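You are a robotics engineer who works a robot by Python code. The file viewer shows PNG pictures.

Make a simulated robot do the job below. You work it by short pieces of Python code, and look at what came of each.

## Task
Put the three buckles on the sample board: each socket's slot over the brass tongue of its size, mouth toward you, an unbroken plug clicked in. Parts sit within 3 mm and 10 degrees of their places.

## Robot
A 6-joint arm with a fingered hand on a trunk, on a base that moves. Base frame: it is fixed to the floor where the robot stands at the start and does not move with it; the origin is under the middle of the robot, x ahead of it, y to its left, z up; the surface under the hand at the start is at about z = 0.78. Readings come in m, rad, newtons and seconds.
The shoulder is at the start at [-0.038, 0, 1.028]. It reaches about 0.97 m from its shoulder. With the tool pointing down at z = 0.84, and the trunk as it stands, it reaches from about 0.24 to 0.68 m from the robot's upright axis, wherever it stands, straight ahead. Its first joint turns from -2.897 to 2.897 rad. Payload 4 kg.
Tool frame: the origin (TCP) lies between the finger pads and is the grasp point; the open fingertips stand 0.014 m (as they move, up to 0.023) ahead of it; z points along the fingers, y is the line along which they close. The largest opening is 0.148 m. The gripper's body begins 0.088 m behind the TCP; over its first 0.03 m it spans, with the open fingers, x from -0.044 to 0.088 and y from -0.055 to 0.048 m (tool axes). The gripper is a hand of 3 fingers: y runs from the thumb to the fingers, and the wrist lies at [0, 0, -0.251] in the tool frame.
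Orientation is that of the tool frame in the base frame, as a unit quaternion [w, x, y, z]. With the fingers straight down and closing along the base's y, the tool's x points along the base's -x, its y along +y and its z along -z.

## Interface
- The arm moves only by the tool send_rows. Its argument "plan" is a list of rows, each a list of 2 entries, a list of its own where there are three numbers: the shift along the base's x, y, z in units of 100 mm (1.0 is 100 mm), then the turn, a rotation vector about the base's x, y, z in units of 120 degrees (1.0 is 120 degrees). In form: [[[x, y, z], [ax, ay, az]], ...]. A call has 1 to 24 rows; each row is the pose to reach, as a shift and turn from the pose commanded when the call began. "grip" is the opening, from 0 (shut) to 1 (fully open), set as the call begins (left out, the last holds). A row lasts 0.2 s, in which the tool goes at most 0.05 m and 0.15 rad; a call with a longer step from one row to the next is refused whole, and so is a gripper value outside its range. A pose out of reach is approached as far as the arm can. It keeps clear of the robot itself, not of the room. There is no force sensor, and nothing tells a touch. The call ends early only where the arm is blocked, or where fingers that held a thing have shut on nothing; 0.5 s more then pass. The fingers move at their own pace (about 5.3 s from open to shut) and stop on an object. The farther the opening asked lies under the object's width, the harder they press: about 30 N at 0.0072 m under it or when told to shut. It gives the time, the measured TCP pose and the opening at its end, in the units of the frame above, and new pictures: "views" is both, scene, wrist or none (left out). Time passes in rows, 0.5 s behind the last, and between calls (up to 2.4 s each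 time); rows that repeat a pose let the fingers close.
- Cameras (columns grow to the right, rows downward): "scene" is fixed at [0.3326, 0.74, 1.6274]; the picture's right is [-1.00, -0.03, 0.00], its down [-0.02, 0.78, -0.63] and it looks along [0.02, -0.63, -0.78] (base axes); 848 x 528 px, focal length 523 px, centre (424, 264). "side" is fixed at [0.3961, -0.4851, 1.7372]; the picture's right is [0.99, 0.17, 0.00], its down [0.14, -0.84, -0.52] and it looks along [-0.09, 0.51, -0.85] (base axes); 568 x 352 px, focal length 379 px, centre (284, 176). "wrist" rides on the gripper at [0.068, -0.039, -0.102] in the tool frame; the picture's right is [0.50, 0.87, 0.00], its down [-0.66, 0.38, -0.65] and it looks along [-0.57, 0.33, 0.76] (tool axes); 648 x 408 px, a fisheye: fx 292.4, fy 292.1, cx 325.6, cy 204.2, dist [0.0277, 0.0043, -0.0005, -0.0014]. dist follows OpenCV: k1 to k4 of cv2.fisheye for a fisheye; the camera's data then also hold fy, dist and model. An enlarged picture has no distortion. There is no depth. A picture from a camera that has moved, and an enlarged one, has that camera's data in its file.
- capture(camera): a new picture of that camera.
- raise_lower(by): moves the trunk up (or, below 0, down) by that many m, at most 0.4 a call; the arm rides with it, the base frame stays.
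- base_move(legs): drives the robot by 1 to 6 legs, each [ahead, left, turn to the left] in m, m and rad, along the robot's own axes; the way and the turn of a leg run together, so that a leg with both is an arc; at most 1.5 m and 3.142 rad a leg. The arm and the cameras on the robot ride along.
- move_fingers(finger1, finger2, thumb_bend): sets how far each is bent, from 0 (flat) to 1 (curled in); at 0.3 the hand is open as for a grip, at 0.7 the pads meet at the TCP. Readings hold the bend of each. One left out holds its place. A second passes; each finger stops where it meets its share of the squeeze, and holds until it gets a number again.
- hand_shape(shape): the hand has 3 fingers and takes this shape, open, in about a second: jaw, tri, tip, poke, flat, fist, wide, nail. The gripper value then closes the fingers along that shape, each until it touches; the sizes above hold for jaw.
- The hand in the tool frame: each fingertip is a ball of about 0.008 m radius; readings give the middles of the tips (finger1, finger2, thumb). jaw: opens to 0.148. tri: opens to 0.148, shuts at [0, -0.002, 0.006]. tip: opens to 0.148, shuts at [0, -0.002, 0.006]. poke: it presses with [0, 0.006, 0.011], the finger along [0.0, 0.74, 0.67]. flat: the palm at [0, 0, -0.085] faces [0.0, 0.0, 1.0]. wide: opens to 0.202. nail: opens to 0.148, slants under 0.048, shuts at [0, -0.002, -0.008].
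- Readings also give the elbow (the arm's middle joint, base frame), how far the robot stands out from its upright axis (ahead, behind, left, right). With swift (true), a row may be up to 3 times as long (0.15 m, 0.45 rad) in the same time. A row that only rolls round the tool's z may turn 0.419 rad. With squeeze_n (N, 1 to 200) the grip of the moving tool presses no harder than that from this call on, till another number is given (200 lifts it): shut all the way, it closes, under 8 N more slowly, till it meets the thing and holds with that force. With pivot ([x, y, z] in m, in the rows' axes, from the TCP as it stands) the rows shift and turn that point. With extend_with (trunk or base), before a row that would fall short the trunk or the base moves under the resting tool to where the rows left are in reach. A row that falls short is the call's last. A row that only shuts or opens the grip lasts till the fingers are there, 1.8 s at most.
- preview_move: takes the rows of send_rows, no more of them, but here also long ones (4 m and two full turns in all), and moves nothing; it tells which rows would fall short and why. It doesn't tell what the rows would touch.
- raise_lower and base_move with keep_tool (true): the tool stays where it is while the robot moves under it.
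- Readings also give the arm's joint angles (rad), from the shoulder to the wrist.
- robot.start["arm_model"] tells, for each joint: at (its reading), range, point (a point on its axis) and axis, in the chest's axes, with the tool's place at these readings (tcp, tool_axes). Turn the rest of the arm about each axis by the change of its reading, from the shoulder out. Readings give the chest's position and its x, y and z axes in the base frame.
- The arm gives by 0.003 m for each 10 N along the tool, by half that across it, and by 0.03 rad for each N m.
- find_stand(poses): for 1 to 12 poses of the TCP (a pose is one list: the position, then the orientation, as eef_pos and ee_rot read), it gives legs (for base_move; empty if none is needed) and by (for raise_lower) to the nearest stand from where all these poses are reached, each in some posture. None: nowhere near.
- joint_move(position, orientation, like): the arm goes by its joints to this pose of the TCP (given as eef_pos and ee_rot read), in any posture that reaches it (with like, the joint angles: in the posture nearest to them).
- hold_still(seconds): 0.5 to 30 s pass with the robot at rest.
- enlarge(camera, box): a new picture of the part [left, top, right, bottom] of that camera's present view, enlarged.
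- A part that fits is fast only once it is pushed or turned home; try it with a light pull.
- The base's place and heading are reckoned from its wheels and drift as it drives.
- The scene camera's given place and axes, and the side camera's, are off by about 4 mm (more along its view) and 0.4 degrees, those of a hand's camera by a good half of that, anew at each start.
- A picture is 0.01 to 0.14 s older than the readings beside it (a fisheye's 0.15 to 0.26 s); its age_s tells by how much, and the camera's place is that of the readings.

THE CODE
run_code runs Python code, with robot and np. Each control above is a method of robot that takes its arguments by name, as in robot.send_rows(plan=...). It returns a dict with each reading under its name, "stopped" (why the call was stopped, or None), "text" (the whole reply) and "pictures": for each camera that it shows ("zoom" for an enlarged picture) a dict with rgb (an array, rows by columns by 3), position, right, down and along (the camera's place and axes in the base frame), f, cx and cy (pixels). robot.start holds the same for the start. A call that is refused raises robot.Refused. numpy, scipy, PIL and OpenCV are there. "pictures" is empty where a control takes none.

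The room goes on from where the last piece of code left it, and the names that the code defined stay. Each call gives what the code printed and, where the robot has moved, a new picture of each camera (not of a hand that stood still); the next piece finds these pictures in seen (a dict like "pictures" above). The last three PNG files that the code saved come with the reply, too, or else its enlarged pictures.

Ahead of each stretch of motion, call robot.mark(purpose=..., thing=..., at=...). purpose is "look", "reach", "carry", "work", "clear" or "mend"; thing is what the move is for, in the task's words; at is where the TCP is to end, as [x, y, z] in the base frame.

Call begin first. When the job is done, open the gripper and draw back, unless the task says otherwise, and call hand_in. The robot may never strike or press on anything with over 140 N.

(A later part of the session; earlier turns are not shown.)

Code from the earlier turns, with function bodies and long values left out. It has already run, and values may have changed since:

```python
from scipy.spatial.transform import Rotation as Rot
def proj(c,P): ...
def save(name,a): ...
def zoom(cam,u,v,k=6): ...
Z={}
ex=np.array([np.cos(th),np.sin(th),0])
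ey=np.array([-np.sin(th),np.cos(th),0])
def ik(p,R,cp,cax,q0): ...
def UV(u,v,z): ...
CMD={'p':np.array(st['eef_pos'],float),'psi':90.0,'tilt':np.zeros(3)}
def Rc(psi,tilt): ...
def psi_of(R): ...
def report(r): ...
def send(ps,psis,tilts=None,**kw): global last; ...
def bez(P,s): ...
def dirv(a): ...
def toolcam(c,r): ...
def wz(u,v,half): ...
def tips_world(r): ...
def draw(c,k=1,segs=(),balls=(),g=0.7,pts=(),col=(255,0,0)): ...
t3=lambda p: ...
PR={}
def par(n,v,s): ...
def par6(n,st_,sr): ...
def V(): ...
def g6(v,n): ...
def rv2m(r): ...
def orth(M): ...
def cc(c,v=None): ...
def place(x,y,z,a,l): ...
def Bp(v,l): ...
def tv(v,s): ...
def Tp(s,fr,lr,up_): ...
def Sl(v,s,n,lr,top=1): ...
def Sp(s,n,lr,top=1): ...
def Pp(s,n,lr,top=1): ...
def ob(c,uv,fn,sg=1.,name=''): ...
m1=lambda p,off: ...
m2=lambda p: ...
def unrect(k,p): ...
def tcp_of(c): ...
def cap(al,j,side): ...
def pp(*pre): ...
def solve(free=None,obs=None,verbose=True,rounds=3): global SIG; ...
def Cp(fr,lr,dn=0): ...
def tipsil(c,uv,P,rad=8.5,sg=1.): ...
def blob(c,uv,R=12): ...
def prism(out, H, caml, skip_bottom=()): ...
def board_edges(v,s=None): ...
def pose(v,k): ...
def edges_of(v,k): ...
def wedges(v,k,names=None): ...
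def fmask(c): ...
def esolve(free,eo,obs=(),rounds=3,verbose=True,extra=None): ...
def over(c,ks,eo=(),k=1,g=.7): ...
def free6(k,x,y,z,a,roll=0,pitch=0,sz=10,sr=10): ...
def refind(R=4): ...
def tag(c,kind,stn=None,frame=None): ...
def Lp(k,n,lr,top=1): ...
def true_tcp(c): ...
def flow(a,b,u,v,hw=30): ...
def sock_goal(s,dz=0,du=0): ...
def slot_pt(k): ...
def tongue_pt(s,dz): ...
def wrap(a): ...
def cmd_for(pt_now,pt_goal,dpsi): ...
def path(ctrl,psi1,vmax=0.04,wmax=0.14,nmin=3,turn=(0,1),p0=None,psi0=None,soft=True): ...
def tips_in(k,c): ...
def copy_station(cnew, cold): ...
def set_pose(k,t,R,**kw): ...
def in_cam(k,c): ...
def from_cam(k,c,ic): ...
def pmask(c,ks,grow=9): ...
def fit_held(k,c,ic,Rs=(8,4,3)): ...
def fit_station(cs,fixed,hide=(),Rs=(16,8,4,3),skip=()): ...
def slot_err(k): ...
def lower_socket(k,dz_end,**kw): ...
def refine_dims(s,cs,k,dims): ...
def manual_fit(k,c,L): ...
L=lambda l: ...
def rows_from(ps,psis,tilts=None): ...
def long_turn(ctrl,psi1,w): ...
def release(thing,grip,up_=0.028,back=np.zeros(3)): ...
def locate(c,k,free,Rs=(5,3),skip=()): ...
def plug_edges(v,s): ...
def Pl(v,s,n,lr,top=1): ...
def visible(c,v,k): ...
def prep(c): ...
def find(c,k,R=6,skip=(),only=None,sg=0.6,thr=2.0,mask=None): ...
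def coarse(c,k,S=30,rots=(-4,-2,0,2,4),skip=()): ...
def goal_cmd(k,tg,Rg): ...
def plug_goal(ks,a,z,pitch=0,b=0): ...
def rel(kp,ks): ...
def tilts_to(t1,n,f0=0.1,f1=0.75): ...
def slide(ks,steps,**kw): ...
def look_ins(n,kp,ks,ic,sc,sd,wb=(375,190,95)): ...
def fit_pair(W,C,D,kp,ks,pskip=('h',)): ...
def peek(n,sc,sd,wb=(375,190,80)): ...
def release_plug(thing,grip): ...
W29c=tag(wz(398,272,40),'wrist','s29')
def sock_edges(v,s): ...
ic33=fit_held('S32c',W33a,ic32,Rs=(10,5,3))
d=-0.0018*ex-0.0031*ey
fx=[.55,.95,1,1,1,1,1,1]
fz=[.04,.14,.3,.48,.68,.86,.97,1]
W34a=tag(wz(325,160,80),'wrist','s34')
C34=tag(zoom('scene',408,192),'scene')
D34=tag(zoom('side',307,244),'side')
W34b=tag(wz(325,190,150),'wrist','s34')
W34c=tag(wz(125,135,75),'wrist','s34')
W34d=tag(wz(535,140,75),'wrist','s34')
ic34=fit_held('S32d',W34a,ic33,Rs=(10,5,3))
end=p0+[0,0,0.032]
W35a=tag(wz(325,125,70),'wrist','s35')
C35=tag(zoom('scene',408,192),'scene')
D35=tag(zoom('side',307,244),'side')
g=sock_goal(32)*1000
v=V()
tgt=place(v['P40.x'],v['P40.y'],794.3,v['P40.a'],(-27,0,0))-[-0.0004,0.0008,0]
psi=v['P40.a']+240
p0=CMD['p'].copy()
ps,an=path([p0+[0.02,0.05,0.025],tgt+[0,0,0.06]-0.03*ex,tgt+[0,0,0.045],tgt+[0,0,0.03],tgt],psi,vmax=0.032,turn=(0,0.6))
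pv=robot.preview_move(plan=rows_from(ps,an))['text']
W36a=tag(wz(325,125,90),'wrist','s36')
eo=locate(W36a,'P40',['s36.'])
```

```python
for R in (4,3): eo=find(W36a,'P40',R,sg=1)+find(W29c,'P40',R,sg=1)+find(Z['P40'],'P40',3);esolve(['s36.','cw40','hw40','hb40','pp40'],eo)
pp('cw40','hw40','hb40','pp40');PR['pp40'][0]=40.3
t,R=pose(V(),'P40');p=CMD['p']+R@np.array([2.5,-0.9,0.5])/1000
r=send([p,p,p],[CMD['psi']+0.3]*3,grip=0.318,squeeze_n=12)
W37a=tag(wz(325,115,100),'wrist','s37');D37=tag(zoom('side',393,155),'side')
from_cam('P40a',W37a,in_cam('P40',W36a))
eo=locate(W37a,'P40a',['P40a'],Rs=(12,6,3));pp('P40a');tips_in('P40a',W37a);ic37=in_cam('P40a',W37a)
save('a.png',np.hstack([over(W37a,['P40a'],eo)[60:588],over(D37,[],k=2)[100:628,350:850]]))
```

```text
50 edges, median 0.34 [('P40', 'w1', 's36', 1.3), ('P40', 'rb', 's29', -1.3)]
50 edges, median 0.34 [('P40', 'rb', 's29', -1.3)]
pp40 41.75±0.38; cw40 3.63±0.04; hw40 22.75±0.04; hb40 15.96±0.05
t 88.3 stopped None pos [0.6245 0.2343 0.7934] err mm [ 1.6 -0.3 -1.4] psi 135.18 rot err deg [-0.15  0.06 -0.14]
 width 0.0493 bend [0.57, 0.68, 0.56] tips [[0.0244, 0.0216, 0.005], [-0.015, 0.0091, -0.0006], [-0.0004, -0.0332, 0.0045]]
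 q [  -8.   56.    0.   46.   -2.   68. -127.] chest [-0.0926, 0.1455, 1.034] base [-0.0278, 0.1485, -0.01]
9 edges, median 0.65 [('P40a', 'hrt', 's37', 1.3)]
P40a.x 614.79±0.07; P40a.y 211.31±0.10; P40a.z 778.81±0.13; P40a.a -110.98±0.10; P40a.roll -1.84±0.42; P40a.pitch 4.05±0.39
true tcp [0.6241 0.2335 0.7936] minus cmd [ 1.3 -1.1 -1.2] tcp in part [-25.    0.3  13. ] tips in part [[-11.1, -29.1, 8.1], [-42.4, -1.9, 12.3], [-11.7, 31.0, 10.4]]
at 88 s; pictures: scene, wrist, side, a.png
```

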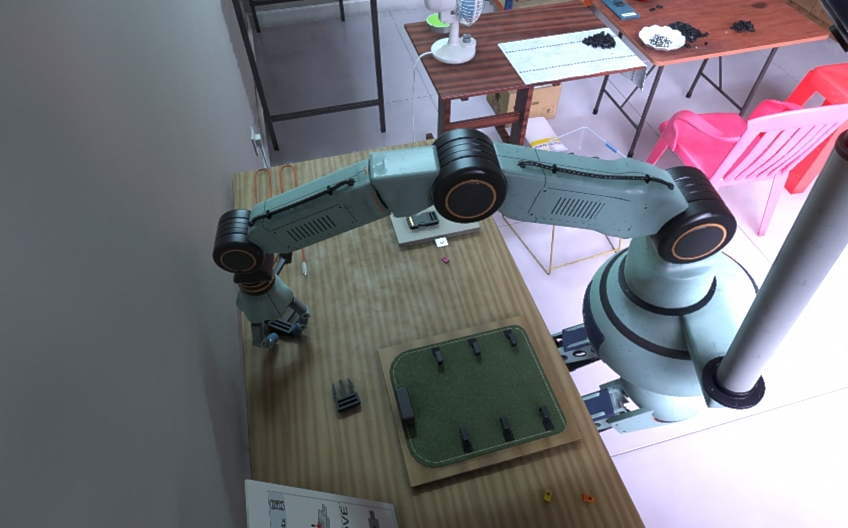

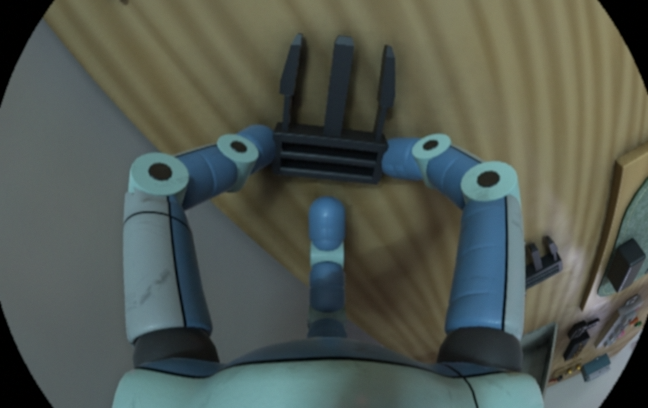

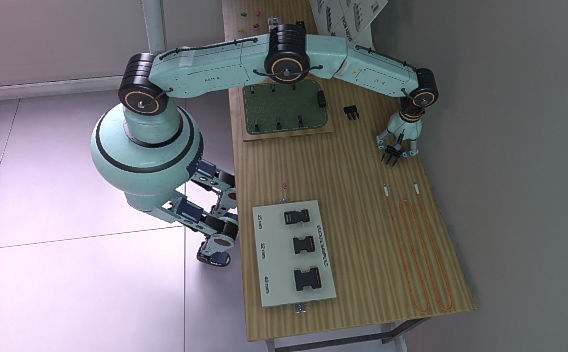

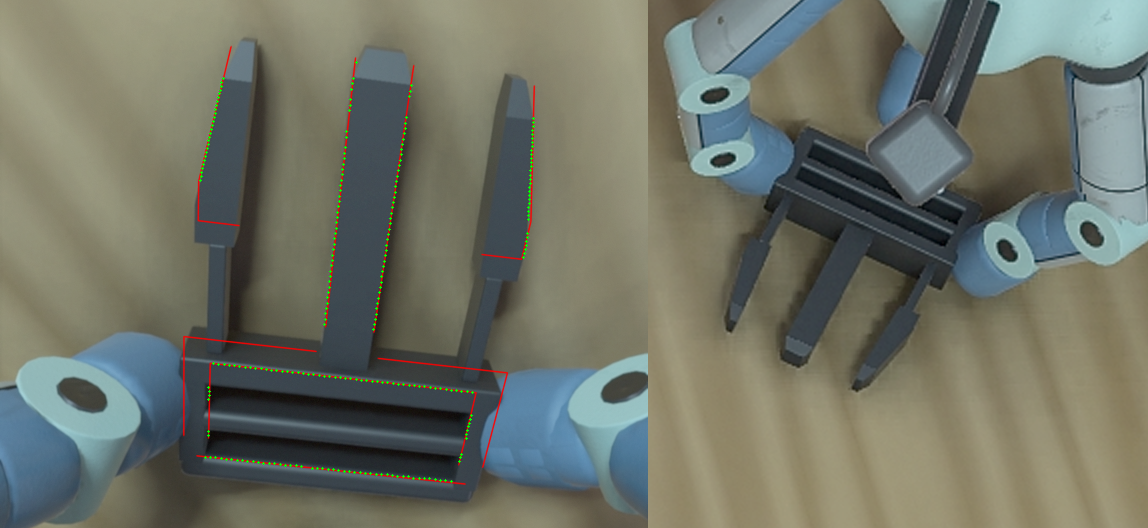

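```python
v=V();free6('P40a',v['P40.x'],v['P40.y'],781,v['P40.a']-6,sr=10)
ic=manual_fit('P40a',W37a,[((182,358),'f',1,1),((501,394),'f',-1,1),((209,386),'w1',1,1),((467,414),'w1',-1,1),((195,242),'barb',1,1),((519,281),'barb',-1,1)])
ic37=fit_held('P40a',W37a,ic,Rs=(5,3));pp('P40a');tips_in('P40a',W37a)
robot.mark(purpose='carry',thing='40 mm plug',at=[0.318,-0.240,0.808])
p0=CMD['p'].copy();ps=[p0+[0,0,z]-ex*z*0.5 for z in (0.002,0.006,0.010,0.012,0.0125)]
r=send(ps,[CMD['psi']]*len(ps))
W38a=tag(wz(325,115,100),'wrist','s38');D38=tag(zoom('side',393,155),'side')
from_cam('P40b',W38a,ic37);eo=locate(W38a,'P40b',['P40b'],Rs=(8,5,3));pp('P40b');tips_in('P40b',W38a);ic38=in_cam('P40b',W38a)
save('a.png',np.hstack([over(W38a,['P40b'],eo)[60:588],over(D38,['P40b'],k=2)[100:628,350:850]]))
```

```text
rms 0.56 []
5 edges, median 0.42 []
P40a.x 613.87±0.08; P40a.y 207.61±0.19; P40a.z 771.34±0.30; P40a.a -111.85±0.15; P40a.roll 0.03±0.41; P40a.pitch -5.48±0.41
true tcp [0.6241 0.2335 0.7936] minus cmd [ 1.3 -1.1 -1.2] tcp in part [-25.6  -0.1  24.8] tips in part [[-12.1, -29.5, 18.5], [-42.8, -2.6, 27.0], [-13.5, 30.6, 19.1]]
t 89.8 stopped None pos [0.6191 0.2341 0.8075] err mm [2.2 1.4 0.2] psi 135.18 rot err deg [ 0.    0.   -0.14]
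 width 0.0497 bend [0.56, 0.67, 0.55] tips [[0.0293, 0.0179, 0.006], [-0.0167, 0.0088, 0.0018], [-0.0005, -0.0341, 0.0058]]
 q [  -8.   54.    0.   48.   -1.   67. -127.] chest [-0.0925, 0.1456, 1.034] base [-0.0278, 0.1485, -0.01]
5 edges, median 1.35 [('P40b', 'rt', 's38', 0.5), ('P40b', 'hrt', 's38', -0.4), ('P40b', 'hlt', 's38', 0.1)]
P40b.x 612.26±0.10; P40b.y 202.50±0.15; P40b.z 784.09±0.26; P40b.a -109.24±0.21; P40b.roll 5.63±0.47; P40b.pitch -6.51±0.43
true tcp [0.6192 0.2322 0.8075] minus cmd [ 2.4 -0.5  0.2] tcp in part [-27.5  -0.7  26.9] tips in part [[-9.5, -30.1, 21.6], [-46.4, -1.5, 27.4], [-14.2, 29.5, 16.6]]
at 90 s; pictures: scene, wrist, side, a.png
```

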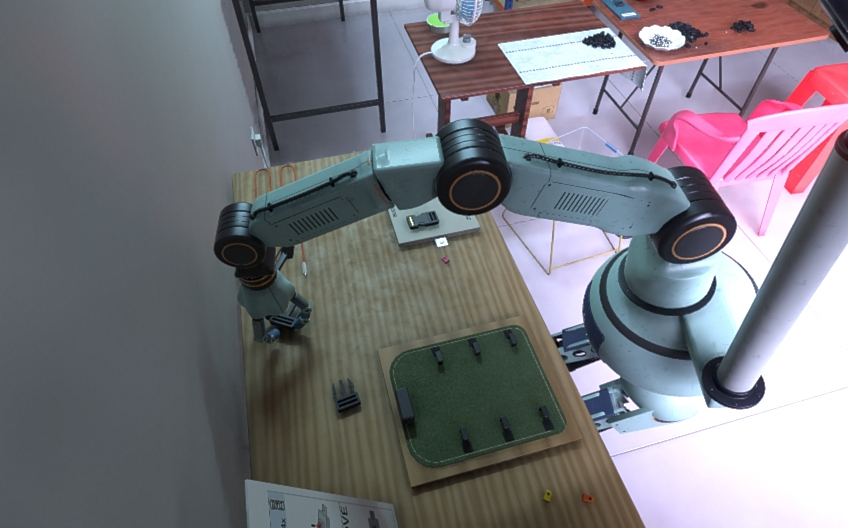

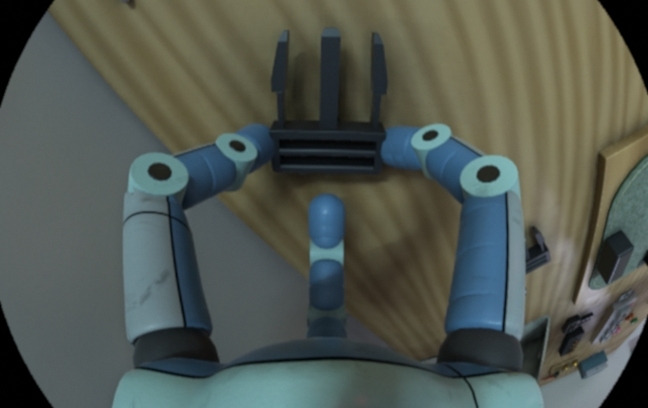

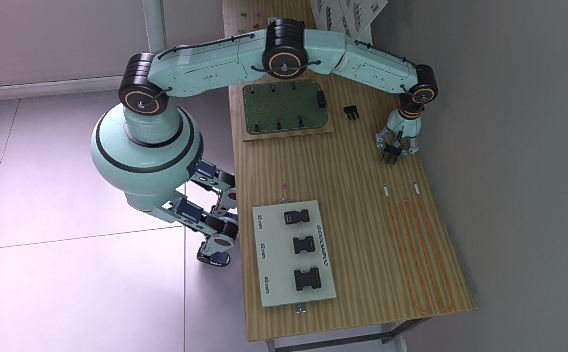

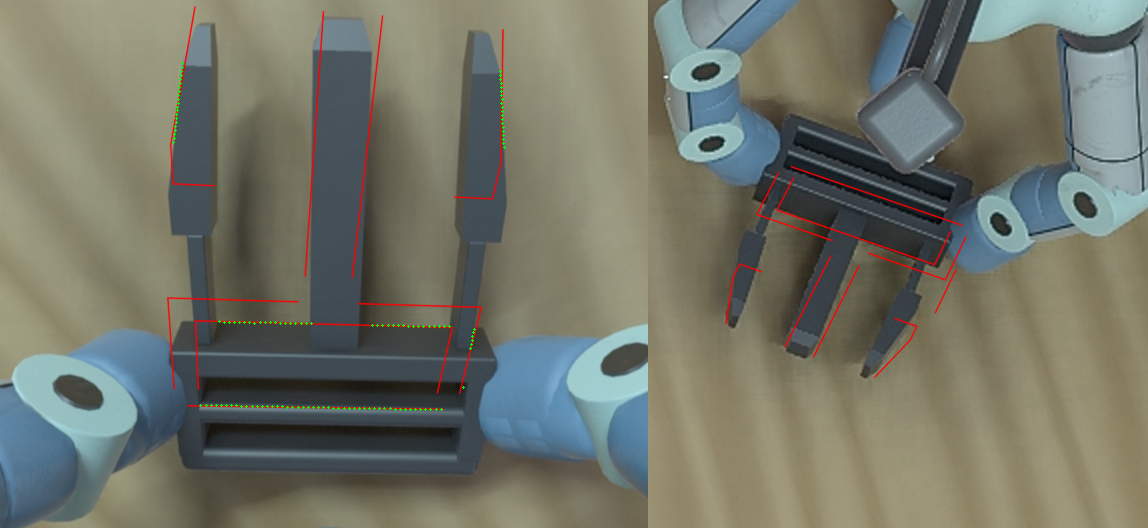

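```python
v=V();free6('P40b',610,208,793,-106,sr=10)
o=[(W38a,np.array(p,float),Lp('P40b',n,lr,1),1.5,n) for p,n,lr in [((171,351),'f',1),((497,361),'f',-1),((199,377),'w1',1),((466,385),'w1',-1),((172,234),'barb',1),((502,242),'barb',-1)]]
o+=[(D38,np.array([(p[0]-648+350)/2,(p[1]+100)/2]),Lp('P40b',n,lr,1),2.5,n) for p,n,lr in [((770,165),'f',1),((953,230),'f',-1)]]
esolve(['P40b'],[],o,verbose=False);pp('P40b');print([(proj(cc(c),f(V()))[0]-uv).round(1) for c,uv,f,_,_ in o])
for R in (6,4,3):
    eo=find(W38a,'P40b',R)+find(D38,'P40b',R,only=['c','h','f','w1']);esolve(['P40b','s38.'],eo,o[:6])
pp('P40b');tips_in('P40b',W38a);ic38=in_cam('P40b',W38a)
save('a.png',np.hstack([over(W38a,['P40b'],eo)[60:588],over(D38,['P40b'],eo,k=2)[100:628,350:850]]))
```

```text
P40b.x 609.91±0.35; P40b.y 202.29±0.47; P40b.z 787.42±0.45; P40b.a -105.62±0.73; P40b.roll -2.07±2.10; P40b.pitch 0.37±2.18
[array([0.1, 1. ]), array([-0.6,  0.5]), array([ 0.1, -0.5]), array([ 1. , -0.5]), array([-0.2, -0.6]), array([-0.3,  0.2]), array([86. , 58.4]), array([-98.7, -10.2])]
8 edges, median 0.53 [('P40b', 'crt', 's38', -2.2), ('P40b', 'f2t', 'side', 2.1), ('P40b', 'w1', 'side', -2.2)]
8 edges, median 0.4 [('P40b', 'crt', 's38', -1.6), ('P40b', 'clt', 's38', -1.4)]
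8 edges, median 0.49 [('P40b', 'crt', 's38', -1.5), ('P40b', 'clt', 's38', -1.4)]
P40b.x 608.94±0.28; P40b.y 203.54±0.56; P40b.z 786.89±0.86; P40b.a -106.18±0.31; P40b.roll 0.06±0.81; P40b.pitch 7.88±1.66
true tcp [0.6176 0.2317 0.8068] minus cmd [ 0.7 -1.  -0.5] tcp in part [-31.9   0.5  15.7] tips in part [[-14.1, -29.2, 12.1], [-50.4, 0.8, 11.3], [-15.4, 30.7, 12.1]]
at 90 s; pictures: a.png
```

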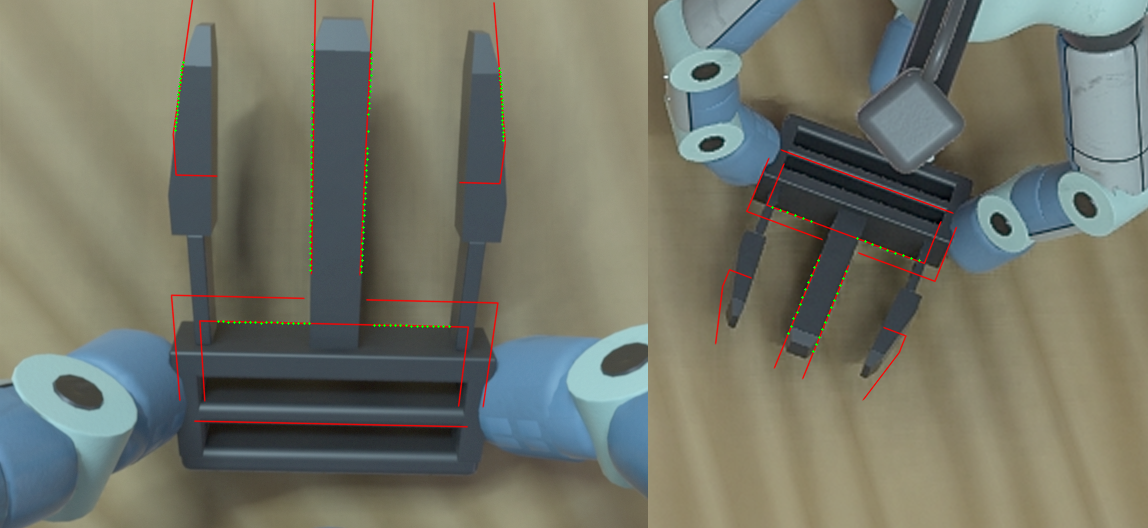

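```python
for i in range(3): PR[f's38.t{i}'][0]=0;PR[f's38.r{i}'][0]=0
v=V();free6('P40b',610,208,793,-106,sr=10)
o=[(W38a,np.array(p,float)+[0,60],Lp('P40b',n,lr,1),1.5,n) for p,n,lr in [((171,351),'f',1),((497,361),'f',-1),((199,377),'w1',1),((466,385),'w1',-1),((172,234),'barb',1),((502,242),'barb',-1)]]
esolve(['P40b'],[],o,verbose=False);pp('P40b')
for R in (6,4,3):
    eo=find(W38a,'P40b',R)+find(D38,'P40b',R,only=['c','h','f','w1']);esolve(['P40b','s38.'],eo,o[:6])
pp('P40b');tips_in('P40b',W38a);ic38=in_cam('P40b',W38a)
save('a.png',np.hstack([over(W38a,['P40b'],eo)[60:588],over(D38,['P40b'],eo,k=2)[100:628,350:850]]))
```

```text
P40b.x 611.74±0.38; P40b.y 209.46±0.53; P40b.z 793.98±0.49; P40b.a -105.44±0.89; P40b.roll -2.59±2.32; P40b.pitch 5.64±2.55
20 edges, median 0.43 [('P40b', 'hlt', 's38', -1.0), ('P40b', 'krt', 's38', -0.9)]
19 edges, median 0.54 [('P40b', 'hlt', 's38', -0.9)]
19 edges, median 0.49 [('P40b', 'hlt', 's38', -1.0), ('P40b', 'krt', 's38', -0.9)]
P40b.x 610.46±0.22; P40b.y 209.27±0.55; P40b.z 794.14±0.72; P40b.a -106.09±0.16; P40b.roll -0.18±0.30; P40b.pitch 3.65±0.28
true tcp [0.6177 0.2327 0.8076] minus cmd [ 0.8 -0.   0.3] tcp in part [-25.4   0.4  11.8] tips in part [[-7.9, -29.3, 6.8], [-44.1, 0.7, 8.9], [-9.1, 30.6, 7.1]]
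at 90 s; pictures: a.png
```

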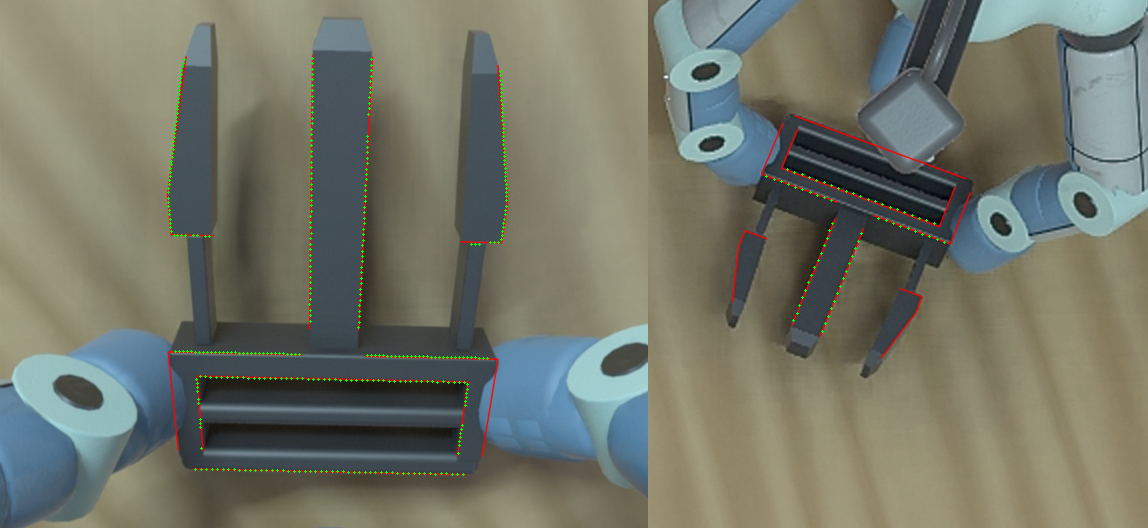

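```python
p0=CMD['p'].copy();tgt=UV(0.255,-0.275,0.842);psi=CMD['psi']-186
w=np.array([.6]+[1]*21+[.6,.2]);an=list(CMD['psi']+(psi-CMD['psi'])*np.cumsum(w)/w.sum())
s=np.linspace(0,1,401);P=np.array([bez([p0,p0+[0,0,0.05]-0.03*ex,p0+[0,0,0.055]-0.12*ex-0.04*ey,tgt+[0,0,0.025]+0.06*ex+0.1*ey,tgt],t) for t in s]);c=np.r_[0,np.cumsum(np.linalg.norm(np.diff(P,axis=0),axis=1))]
vv=np.array([.35,.7]+[1]*19+[.8,.5,.2]);ps=[np.array([np.interp(x,c,P[:,i]) for i in range(3)]) for x in np.cumsum(vv)/vv.sum()*c[-1]]
print(np.radians(np.diff(an)).min());pv=robot.preview_move(plan=rows_from(ps,an))['text'];print(pv);assert pv.startswith('every')
r=send(ps,an)
W39a=tag(wz(325,115,100),'wrist','s39')
from_cam('P40c',W39a,ic38);eo=locate(W39a,'P40c',['P40c'],Rs=(8,5,3));pp('P40c');tips_in('P40c',W39a);ic39=in_cam('P40c',W39a)
save('a.png',over(W39a,['P40c'],eo))
```

```text
-0.14492466110310137
every row is in reach
fingertips at the last pose, as now bent (base frame): [[0.359, -0.184, 0.837], [0.318, -0.205, 0.842], [0.303, -0.162, 0.837]]
t 94.9 stopped None pos [ 0.3253 -0.1875  0.8433] err mm [1.4 1.5 1.3] psi -50.74 rot err deg [ 0.25 -0.03 -0.06]
 width 0.0497 bend [0.56, 0.67, 0.56] tips [[0.0304, 0.017, 0.0061], [-0.0148, 0.0091, 0.0012], [-0.0005, -0.0341, 0.0058]]
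 q [ 42.  27.   0. 101.  10.  45.   1.] chest [-0.0925, 0.1456, 1.034] base [-0.0278, 0.1485, -0.01]
14 edges, median 0.54 [('P40c', 'f1t', 's39', 1.4), ('P40c', 'grt', 's39', 1.5)]
P40c.x 334.34±0.07; P40c.y -165.44±0.07; P40c.z 830.12±0.11; P40c.a 70.15±0.09; P40c.roll -0.66±0.29; P40c.pitch 3.41±0.25
true tcp [ 0.3245 -0.1889  0.8431] minus cmd [0.6 0.1 1.1] tcp in part [-26.2   1.1  11.4] tips in part [[-8.4, -29.0, 6.1], [-43.4, 0.9, 9.2], [-8.8, 30.8, 7.1]]
at 95 s; pictures: scene, wrist, side, a.png
```

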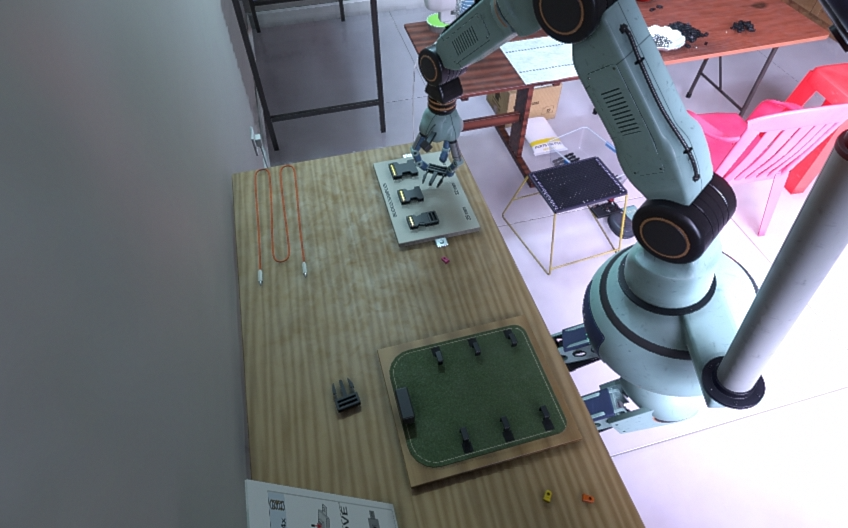

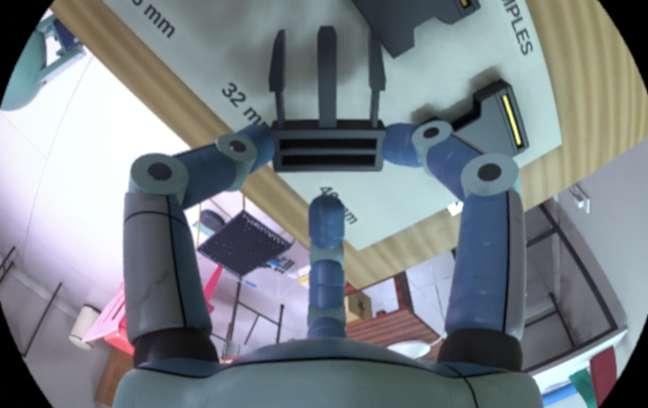

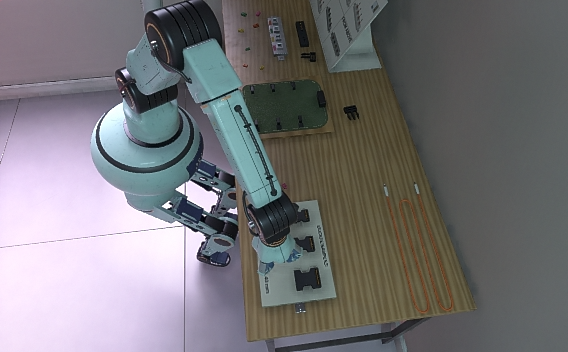

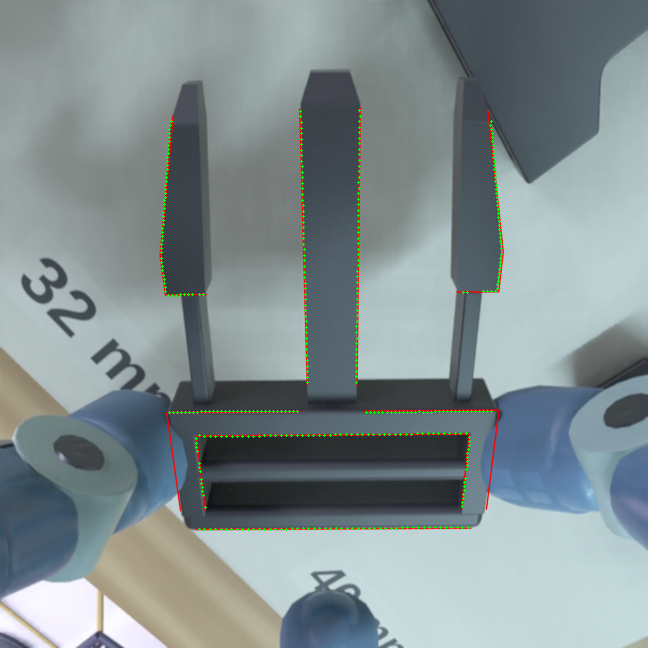

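```python
tgt,psi,tl=goal_cmd('P40c',*plug_goal('S40g',-46.5,3.5,2.0));tgt=tgt+[-0.0004,-0.002,0.0006];print(tgt,psi,np.degrees(tl))
p0=CMD['p'].copy()
ps,an=path([tgt+[0,0,0.028]-0.004*ex+0.01*ey,tgt-0.005*ex+[0,0,0.015],tgt],psi,vmax=0.016,wmax=0.145,turn=(0,0.6))
T=tilts_to(tl,len(ps));print(len(ps));pv=robot.preview_move(plan=rows_from(ps,an,T))['text'];print(pv);assert pv.startswith('every')
r=send(ps,an,T)
W40a=tag(wz(325,100,100),'wrist','s40');W40b=tag(robot.capture(camera='wrist')['pictures']['wrist'],'wrist','s40');C40=tag(zoom('scene',418,166),'scene');D40=tag(zoom('side',292,280),'side')
for i in range(3): PR[f's40.t{i}'][2]=4
from_cam('P40d',W40a,ic39);eo=locate(W40a,'P40d',['P40d'],Rs=(6,3));ic40=in_cam('P40d',W40a);rel('P40d','S40g')
save('a.png',np.hstack([over(W40a,['P40d','S40g'])[:528],over(C40,['P40d','S40g'],k=2)[250:778,550:1150],over(D40,['P40d','S40g'],k=2)[100:628,300:850]]))
```

```text
[ 0.31271209 -0.24211904  0.80935013] -103.65127315738843 [ 1.04559189 -1.15781194 -0.00988304]
12
every row is in reach
fingertips at the last pose, as now bent (base frame): [[0.339, -0.265, 0.804], [0.297, -0.247, 0.809], [0.322, -0.208, 0.805]]
t 97.5 stopped None pos [ 0.3134 -0.2411  0.8095] err mm [0.7 1.  0.1] psi -103.54 rot err deg [ 1.13 -1.17  0.1 ]
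 width 0.0496 bend [0.56, 0.67, 0.56] tips [[0.0299, 0.018, 0.0065], [-0.0148, 0.0091, 0.0012], [-0.0005, -0.0341, 0.0058]]
 q [47. 34.  0. 96. 14. 44. 47.] chest [-0.0925, 0.1455, 1.034] base [-0.0278, 0.1485, -0.01]
14 edges, median 0.37 [('P40d', 'hrt', 's40', -1.1)]
plug front in socket [-47.98   0.57   1.84] tip offset [-7.52  0.13  0.64] rot deg [ 0.88  1.7  -0.5 ]
at 98 s; pictures: scene, wrist, side, a.png
```

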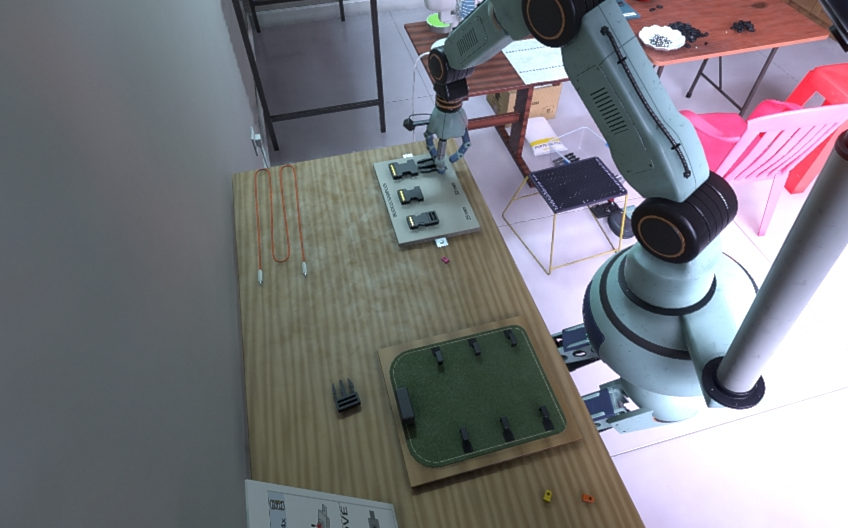

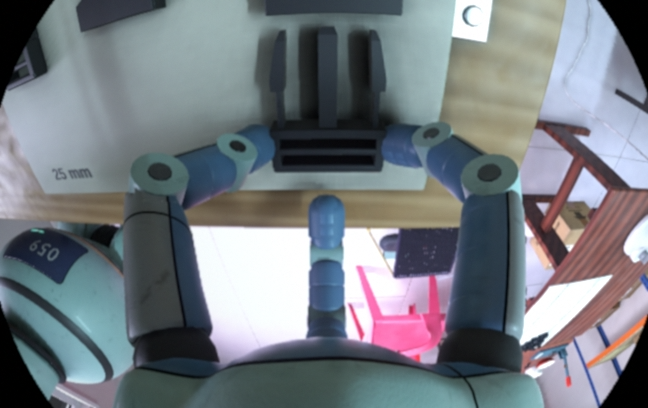

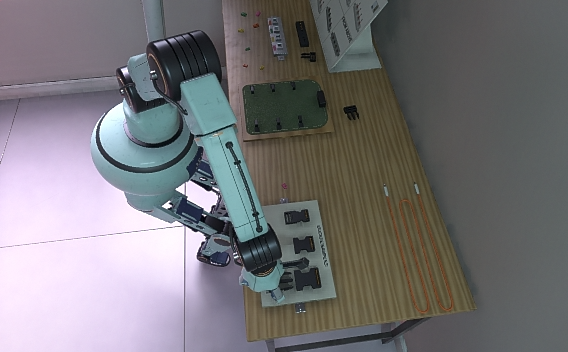

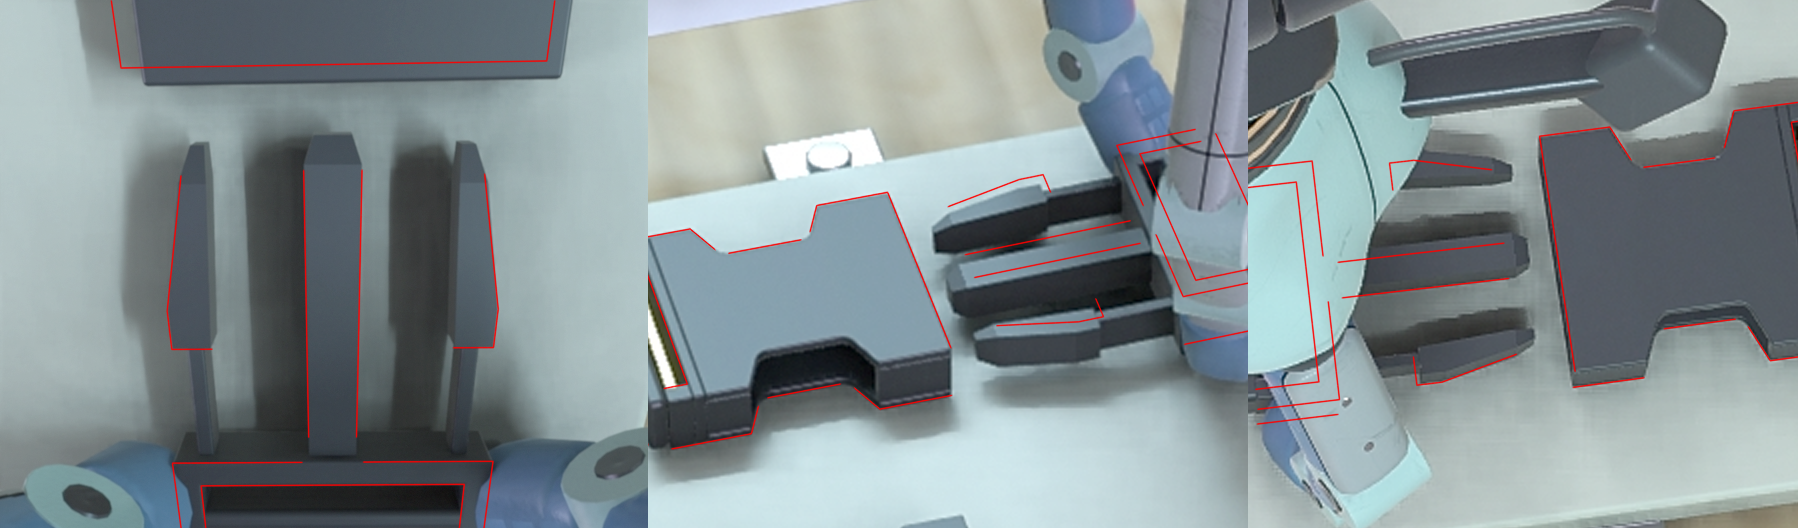

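```python
o=[(W40a,np.array(p,float),Lp('S40g','m',lr,1),1.5,'m') for p,lr in [((143,86),1),((562,77),-1)]]
esolve(['s40.t'],[],o,verbose=False);from_cam('P40d',W40a,ic40);rel('P40d','S40g')
for R in (6,4,3):
    e2=find(W40a,'P40d',3)+find(W40a,'S40g',R,only=['m','l0','r0'])+find(C40,'S40g',3)+find(D40,'S40g',3,skip=['m'])+find(C40,'P40d',R,only=['c','h','g','k','f1'])+find(D40,'P40d',R,only=['cl','hl','gl'])
    esolve(['s40.','P40d','S40g'],e2)
rel('P40d','S40g');slot_err('S40g');tips_in('P40d',W40a);ic40=in_cam('P40d',W40a)
save('a.png',np.hstack([over(W40a,['P40d','S40g'],e2)[:528],over(C40,['P40d','S40g'],e2,k=2)[250:778,550:1150],over(D40,['P40d','S40g'],e2,k=2)[100:628,300:850]]))
```

```text
plug front in socket [-46.4    2.71   1.86] tip offset [-5.94  2.28  0.66] rot deg [ 0.88  1.7  -0.49]
53 edges, median 0.28 [('P40d', 'hrt', 's40', -2.1), ('P40d', 'hlt', 's40', -1.8), ('S40g', 'r0t', 's40', 1.3)]
55 edges, median 0.3 [('P40d', 'hrt', 's40', -1.5), ('P40d', 'hlt', 's40', -1.3)]
55 edges, median 0.3 [('P40d', 'hrt', 's40', -1.4), ('P40d', 'hlt', 's40', -1.3)]
plug front in socket [-46.62   2.96   2.86] tip offset [-6.07  2.48  0.85] rot deg [ 0.65  2.83 -0.6 ]
slot - tongue (u,v,z) [-0.56 -0.56  0.5 ] yaw 0.23 roll -0.1 pitch -0.38
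true tcp [ 0.313  -0.2377  0.8094] minus cmd [0.3 4.4 0. ] tcp in part [-25.8   1.   11.8] tips in part [[-8.6, -29.6, 6.4], [-43.0, 0.6, 9.3], [-8.6, 30.7, 7.3]]
at 98 s; pictures: a.png
```

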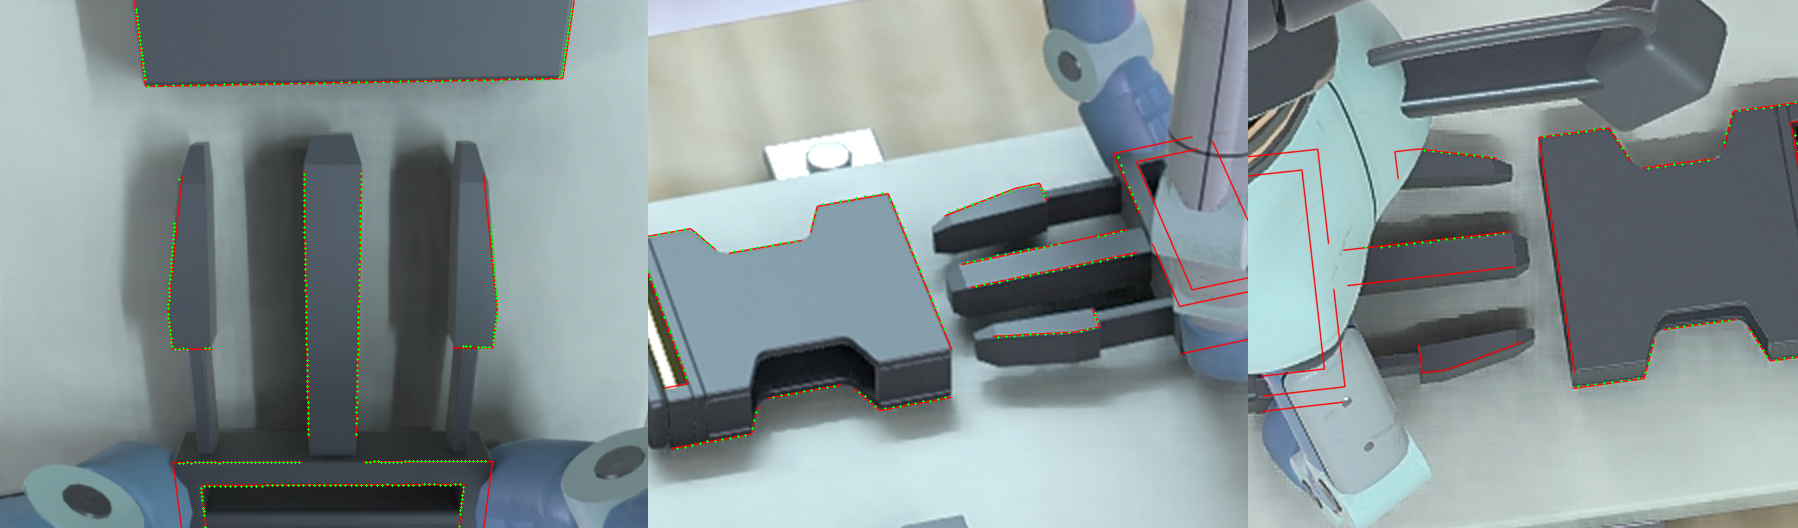

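```python
def slide(ks,steps,dpsi=0,**kw):
    R=rv2m([0,0,np.radians(V()[ks+'.a'])]);p0=CMD['p'].copy()
    ps=[p0+R@np.array(s,float)/1000 for s in steps];return send(ps,[CMD['psi']+dpsi]*len(ps),**kw)
robot.mark(purpose='work',thing='40 mm plug',at=[float(x) for x in CMD['p']+0.049*ex-0.0028*ey-[0,0,0.0015]])
r=slide('S40g',[(0.8,-2,-.5),(2.8,-2.7,-.7),(6,-2.7,-.7),(10,-2.7,-.8),(14,-2.7,-1),(18,-2.7,-1.1),(20.5,-2.7,-1.2),(21,-2.7,-1.2)],dpsi=0.5)
W41=tag(wz(325,100,100),'wrist','s41');C41=tag(zoom('scene',418,166),'scene');D41=tag(zoom('side',292,280),'side')
for i in range(3): PR[f's41.t{i}'][2]=4;PR[f's41.t{i}'][0]=PR[f's40.t{i}'][0]
from_cam('P40e',W41,ic40);eo=locate(W41,'P40e',['P40e'],Rs=(6,3),skip=['h']);ic41=in_cam('P40e',W41);rel('P40e','S40g')
print('in-hand change',((ic41[0]-ic40[0])@ic40[1]).round(1),np.degrees(Rot.from_matrix(ic40[1].T@ic41[1]).as_rotvec()).round(1))
save('a.png',np.hstack([over(W41,['P40e'])[:528],over(C41,['S40g'],k=2)[250:778,550:1150],over(D41,['S40g'],k=2)[100:628,300:850]]))
```

```text
t 99.5 stopped None pos [ 0.3364 -0.2375  0.8093] err mm [2.8 1.  1.1] psi -103.09 rot err deg [ 1.13 -1.17  0.05]
 width 0.0496 bend [0.56, 0.67, 0.56] tips [[0.0289, 0.0177, 0.0059], [-0.0148, 0.0091, 0.0012], [-0.0005, -0.0341, 0.0058]]
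 q [45. 35.  0. 92. 13. 45. 49.] chest [-0.0925, 0.1455, 1.034] base [-0.0278, 0.1485, -0.01]
12 edges, median 0.22 []
plug front in socket [-24.5   -0.88   3.7 ] tip offset [16.02 -1.28  1.99] rot deg [ 0.71  2.43 -0.47]
in-hand change [-0.1 -0.   0.1] [ 0.1 -0.6 -0.4]
at 100 s; pictures: scene, wrist, side, a.png
```

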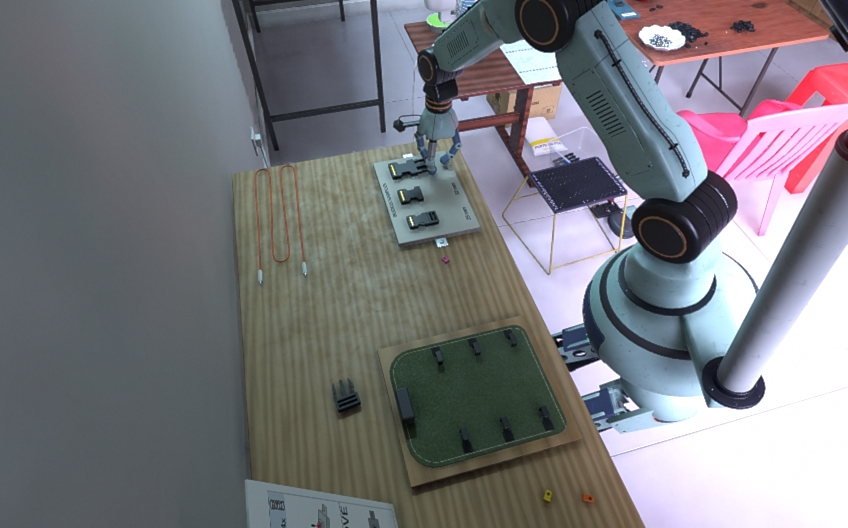

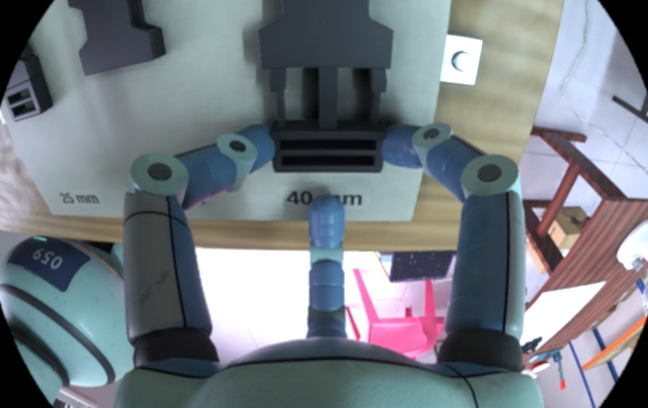

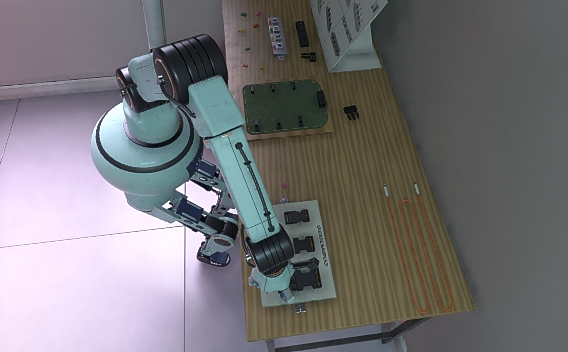

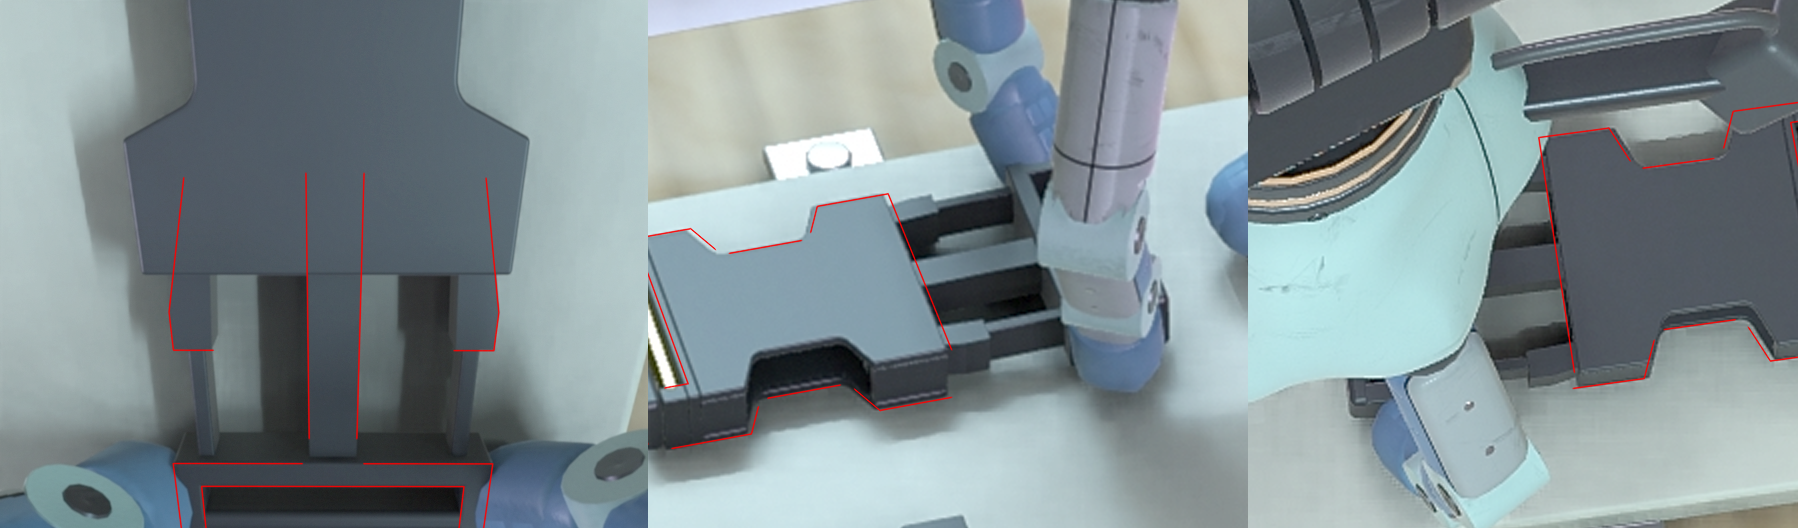

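```python
for R in (7,4,3):
    e2=find(W41,'P40e',3,skip=['h'],mask=pmask(W41,['S40g'],3))+find(W41,'S40g',R+4,only=['m','l0','r0','l1','r1','l2','r2'])+find(C41,'S40g',R)+find(D41,'S40g',R,skip=['m'])
    esolve(['s41.','P40e','S40g'],e2)
o=rel('P40e','S40g');slot_err('S40g');tips_in('P40e',W41)
g=-o[0];assert 23<g<29
b=float(np.clip(-o[1],0.3,0.9));z=float(np.clip(1.0-o[2],-1,0))
r=slide('S40g',[(a,b,z) for a in (1.5,5,9,13,17,21,g-2,g+1,g+2.7,g+3)])
def peek(n,sc,sd,wb=(375,190,80)):
    W=tag(wz(*wb),'wrist',f's{n}');C=tag(zoom('scene',*sc),'scene');D=tag(zoom('side',*sd),'side')
    save('a.png',np.hstack([over(W,[],g=.55)[60:588],over(C,[],k=2,g=.55)[250:778,550:1150],over(D,[],k=2,g=.55)[100:628,350:900]]));return W,C,D
W42,C42,D42=peek(42,(412,166),(297,280),(325,100,100))
```

```text
41 edges, median 0.21 [('S40g', 'l2b', 'scene', 3.8)]
44 edges, median 0.21 [('S40g', 'mt', 's41', -2.4)]
45 edges, median 0.22 [('S40g', 'mt', 's41', -2.4)]
plug front in socket [-26.6   -0.66   1.7 ] tip offset [13.89 -0.9   0.29] rot deg [ 0.88  1.99 -0.21]
slot - tongue (u,v,z) [ 0.43 -0.68  0.34] yaw 0.26 roll -0.27 pitch 0.02
true tcp [ 0.3344 -0.2354  0.8087] minus cmd [0.8 3.1 0.5] tcp in part [-25.6   0.9  11.9] tips in part [[-9.0, -28.8, 7.0], [-42.8, 0.4, 9.7], [-8.6, 30.7, 7.2]]
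t 101.7 stopped None pos [ 0.3599 -0.2276  0.8096] err mm [-1.7  1.5  2.1] psi -102.97 rot err deg [ 1.25 -1.18  0.17]
 width 0.0502 bend [0.56, 0.67, 0.56] tips [[0.0285, 0.018, 0.0049], [-0.0148, 0.0091, 0.0012], [0.0004, -0.0344, 0.005]]
 q [43. 36.  0. 89. 12. 47. 52.] chest [-0.0929, 0.1455, 1.034] base [-0.0279, 0.1485, -0.01]
at 102 s; pictures: scene, wrist, side, a.png
```

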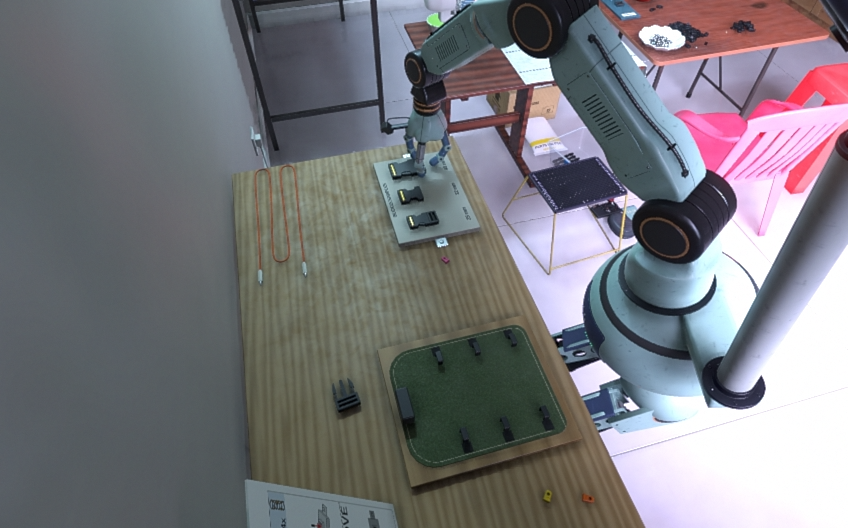

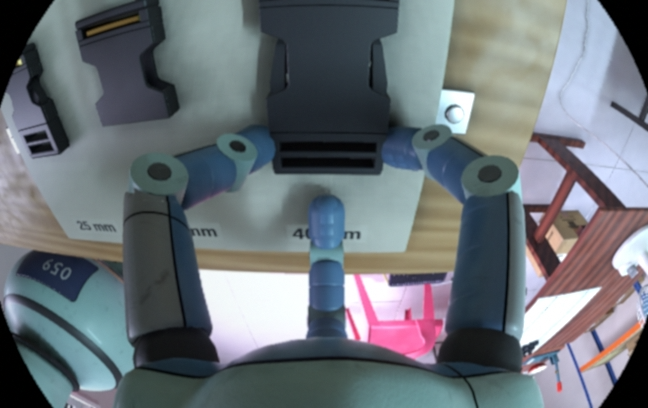

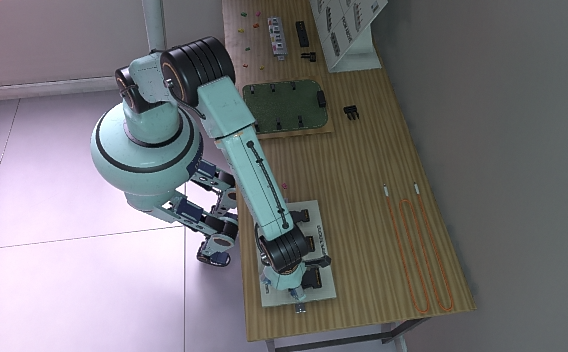

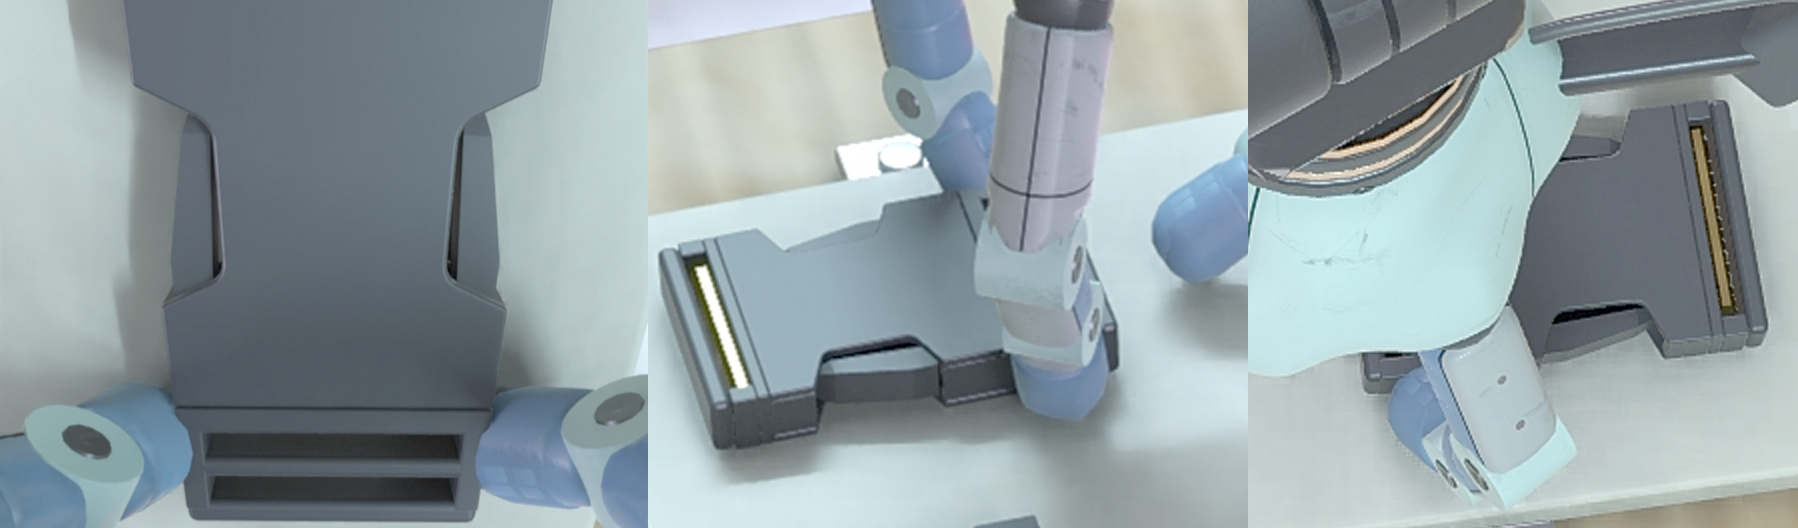

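```python
r=slide('S40g',[(-2,0,0),(-4.5,0,0),(-6.5,0,0),(-7.5,0,0)])
W43,C43,D43=peek(43,(412,166),(297,280),(325,100,100))
```

```text
t 102.9 stopped None pos [ 0.3573 -0.2295  0.8087] err mm [2.8 1.8 1.2] psi -103.09 rot err deg [ 0.99 -1.38  0.05]
 width 0.0498 bend [0.56, 0.67, 0.55] tips [[0.0306, 0.0166, 0.0056], [-0.0148, 0.0091, 0.0012], [0.0006, -0.0336, 0.0054]]
 q [43. 36.  0. 90. 12. 46. 52.] chest [-0.0922, 0.1457, 1.034] base [-0.0278, 0.1485, -0.008]
at 103 s; pictures: scene, wrist, side, a.png
```

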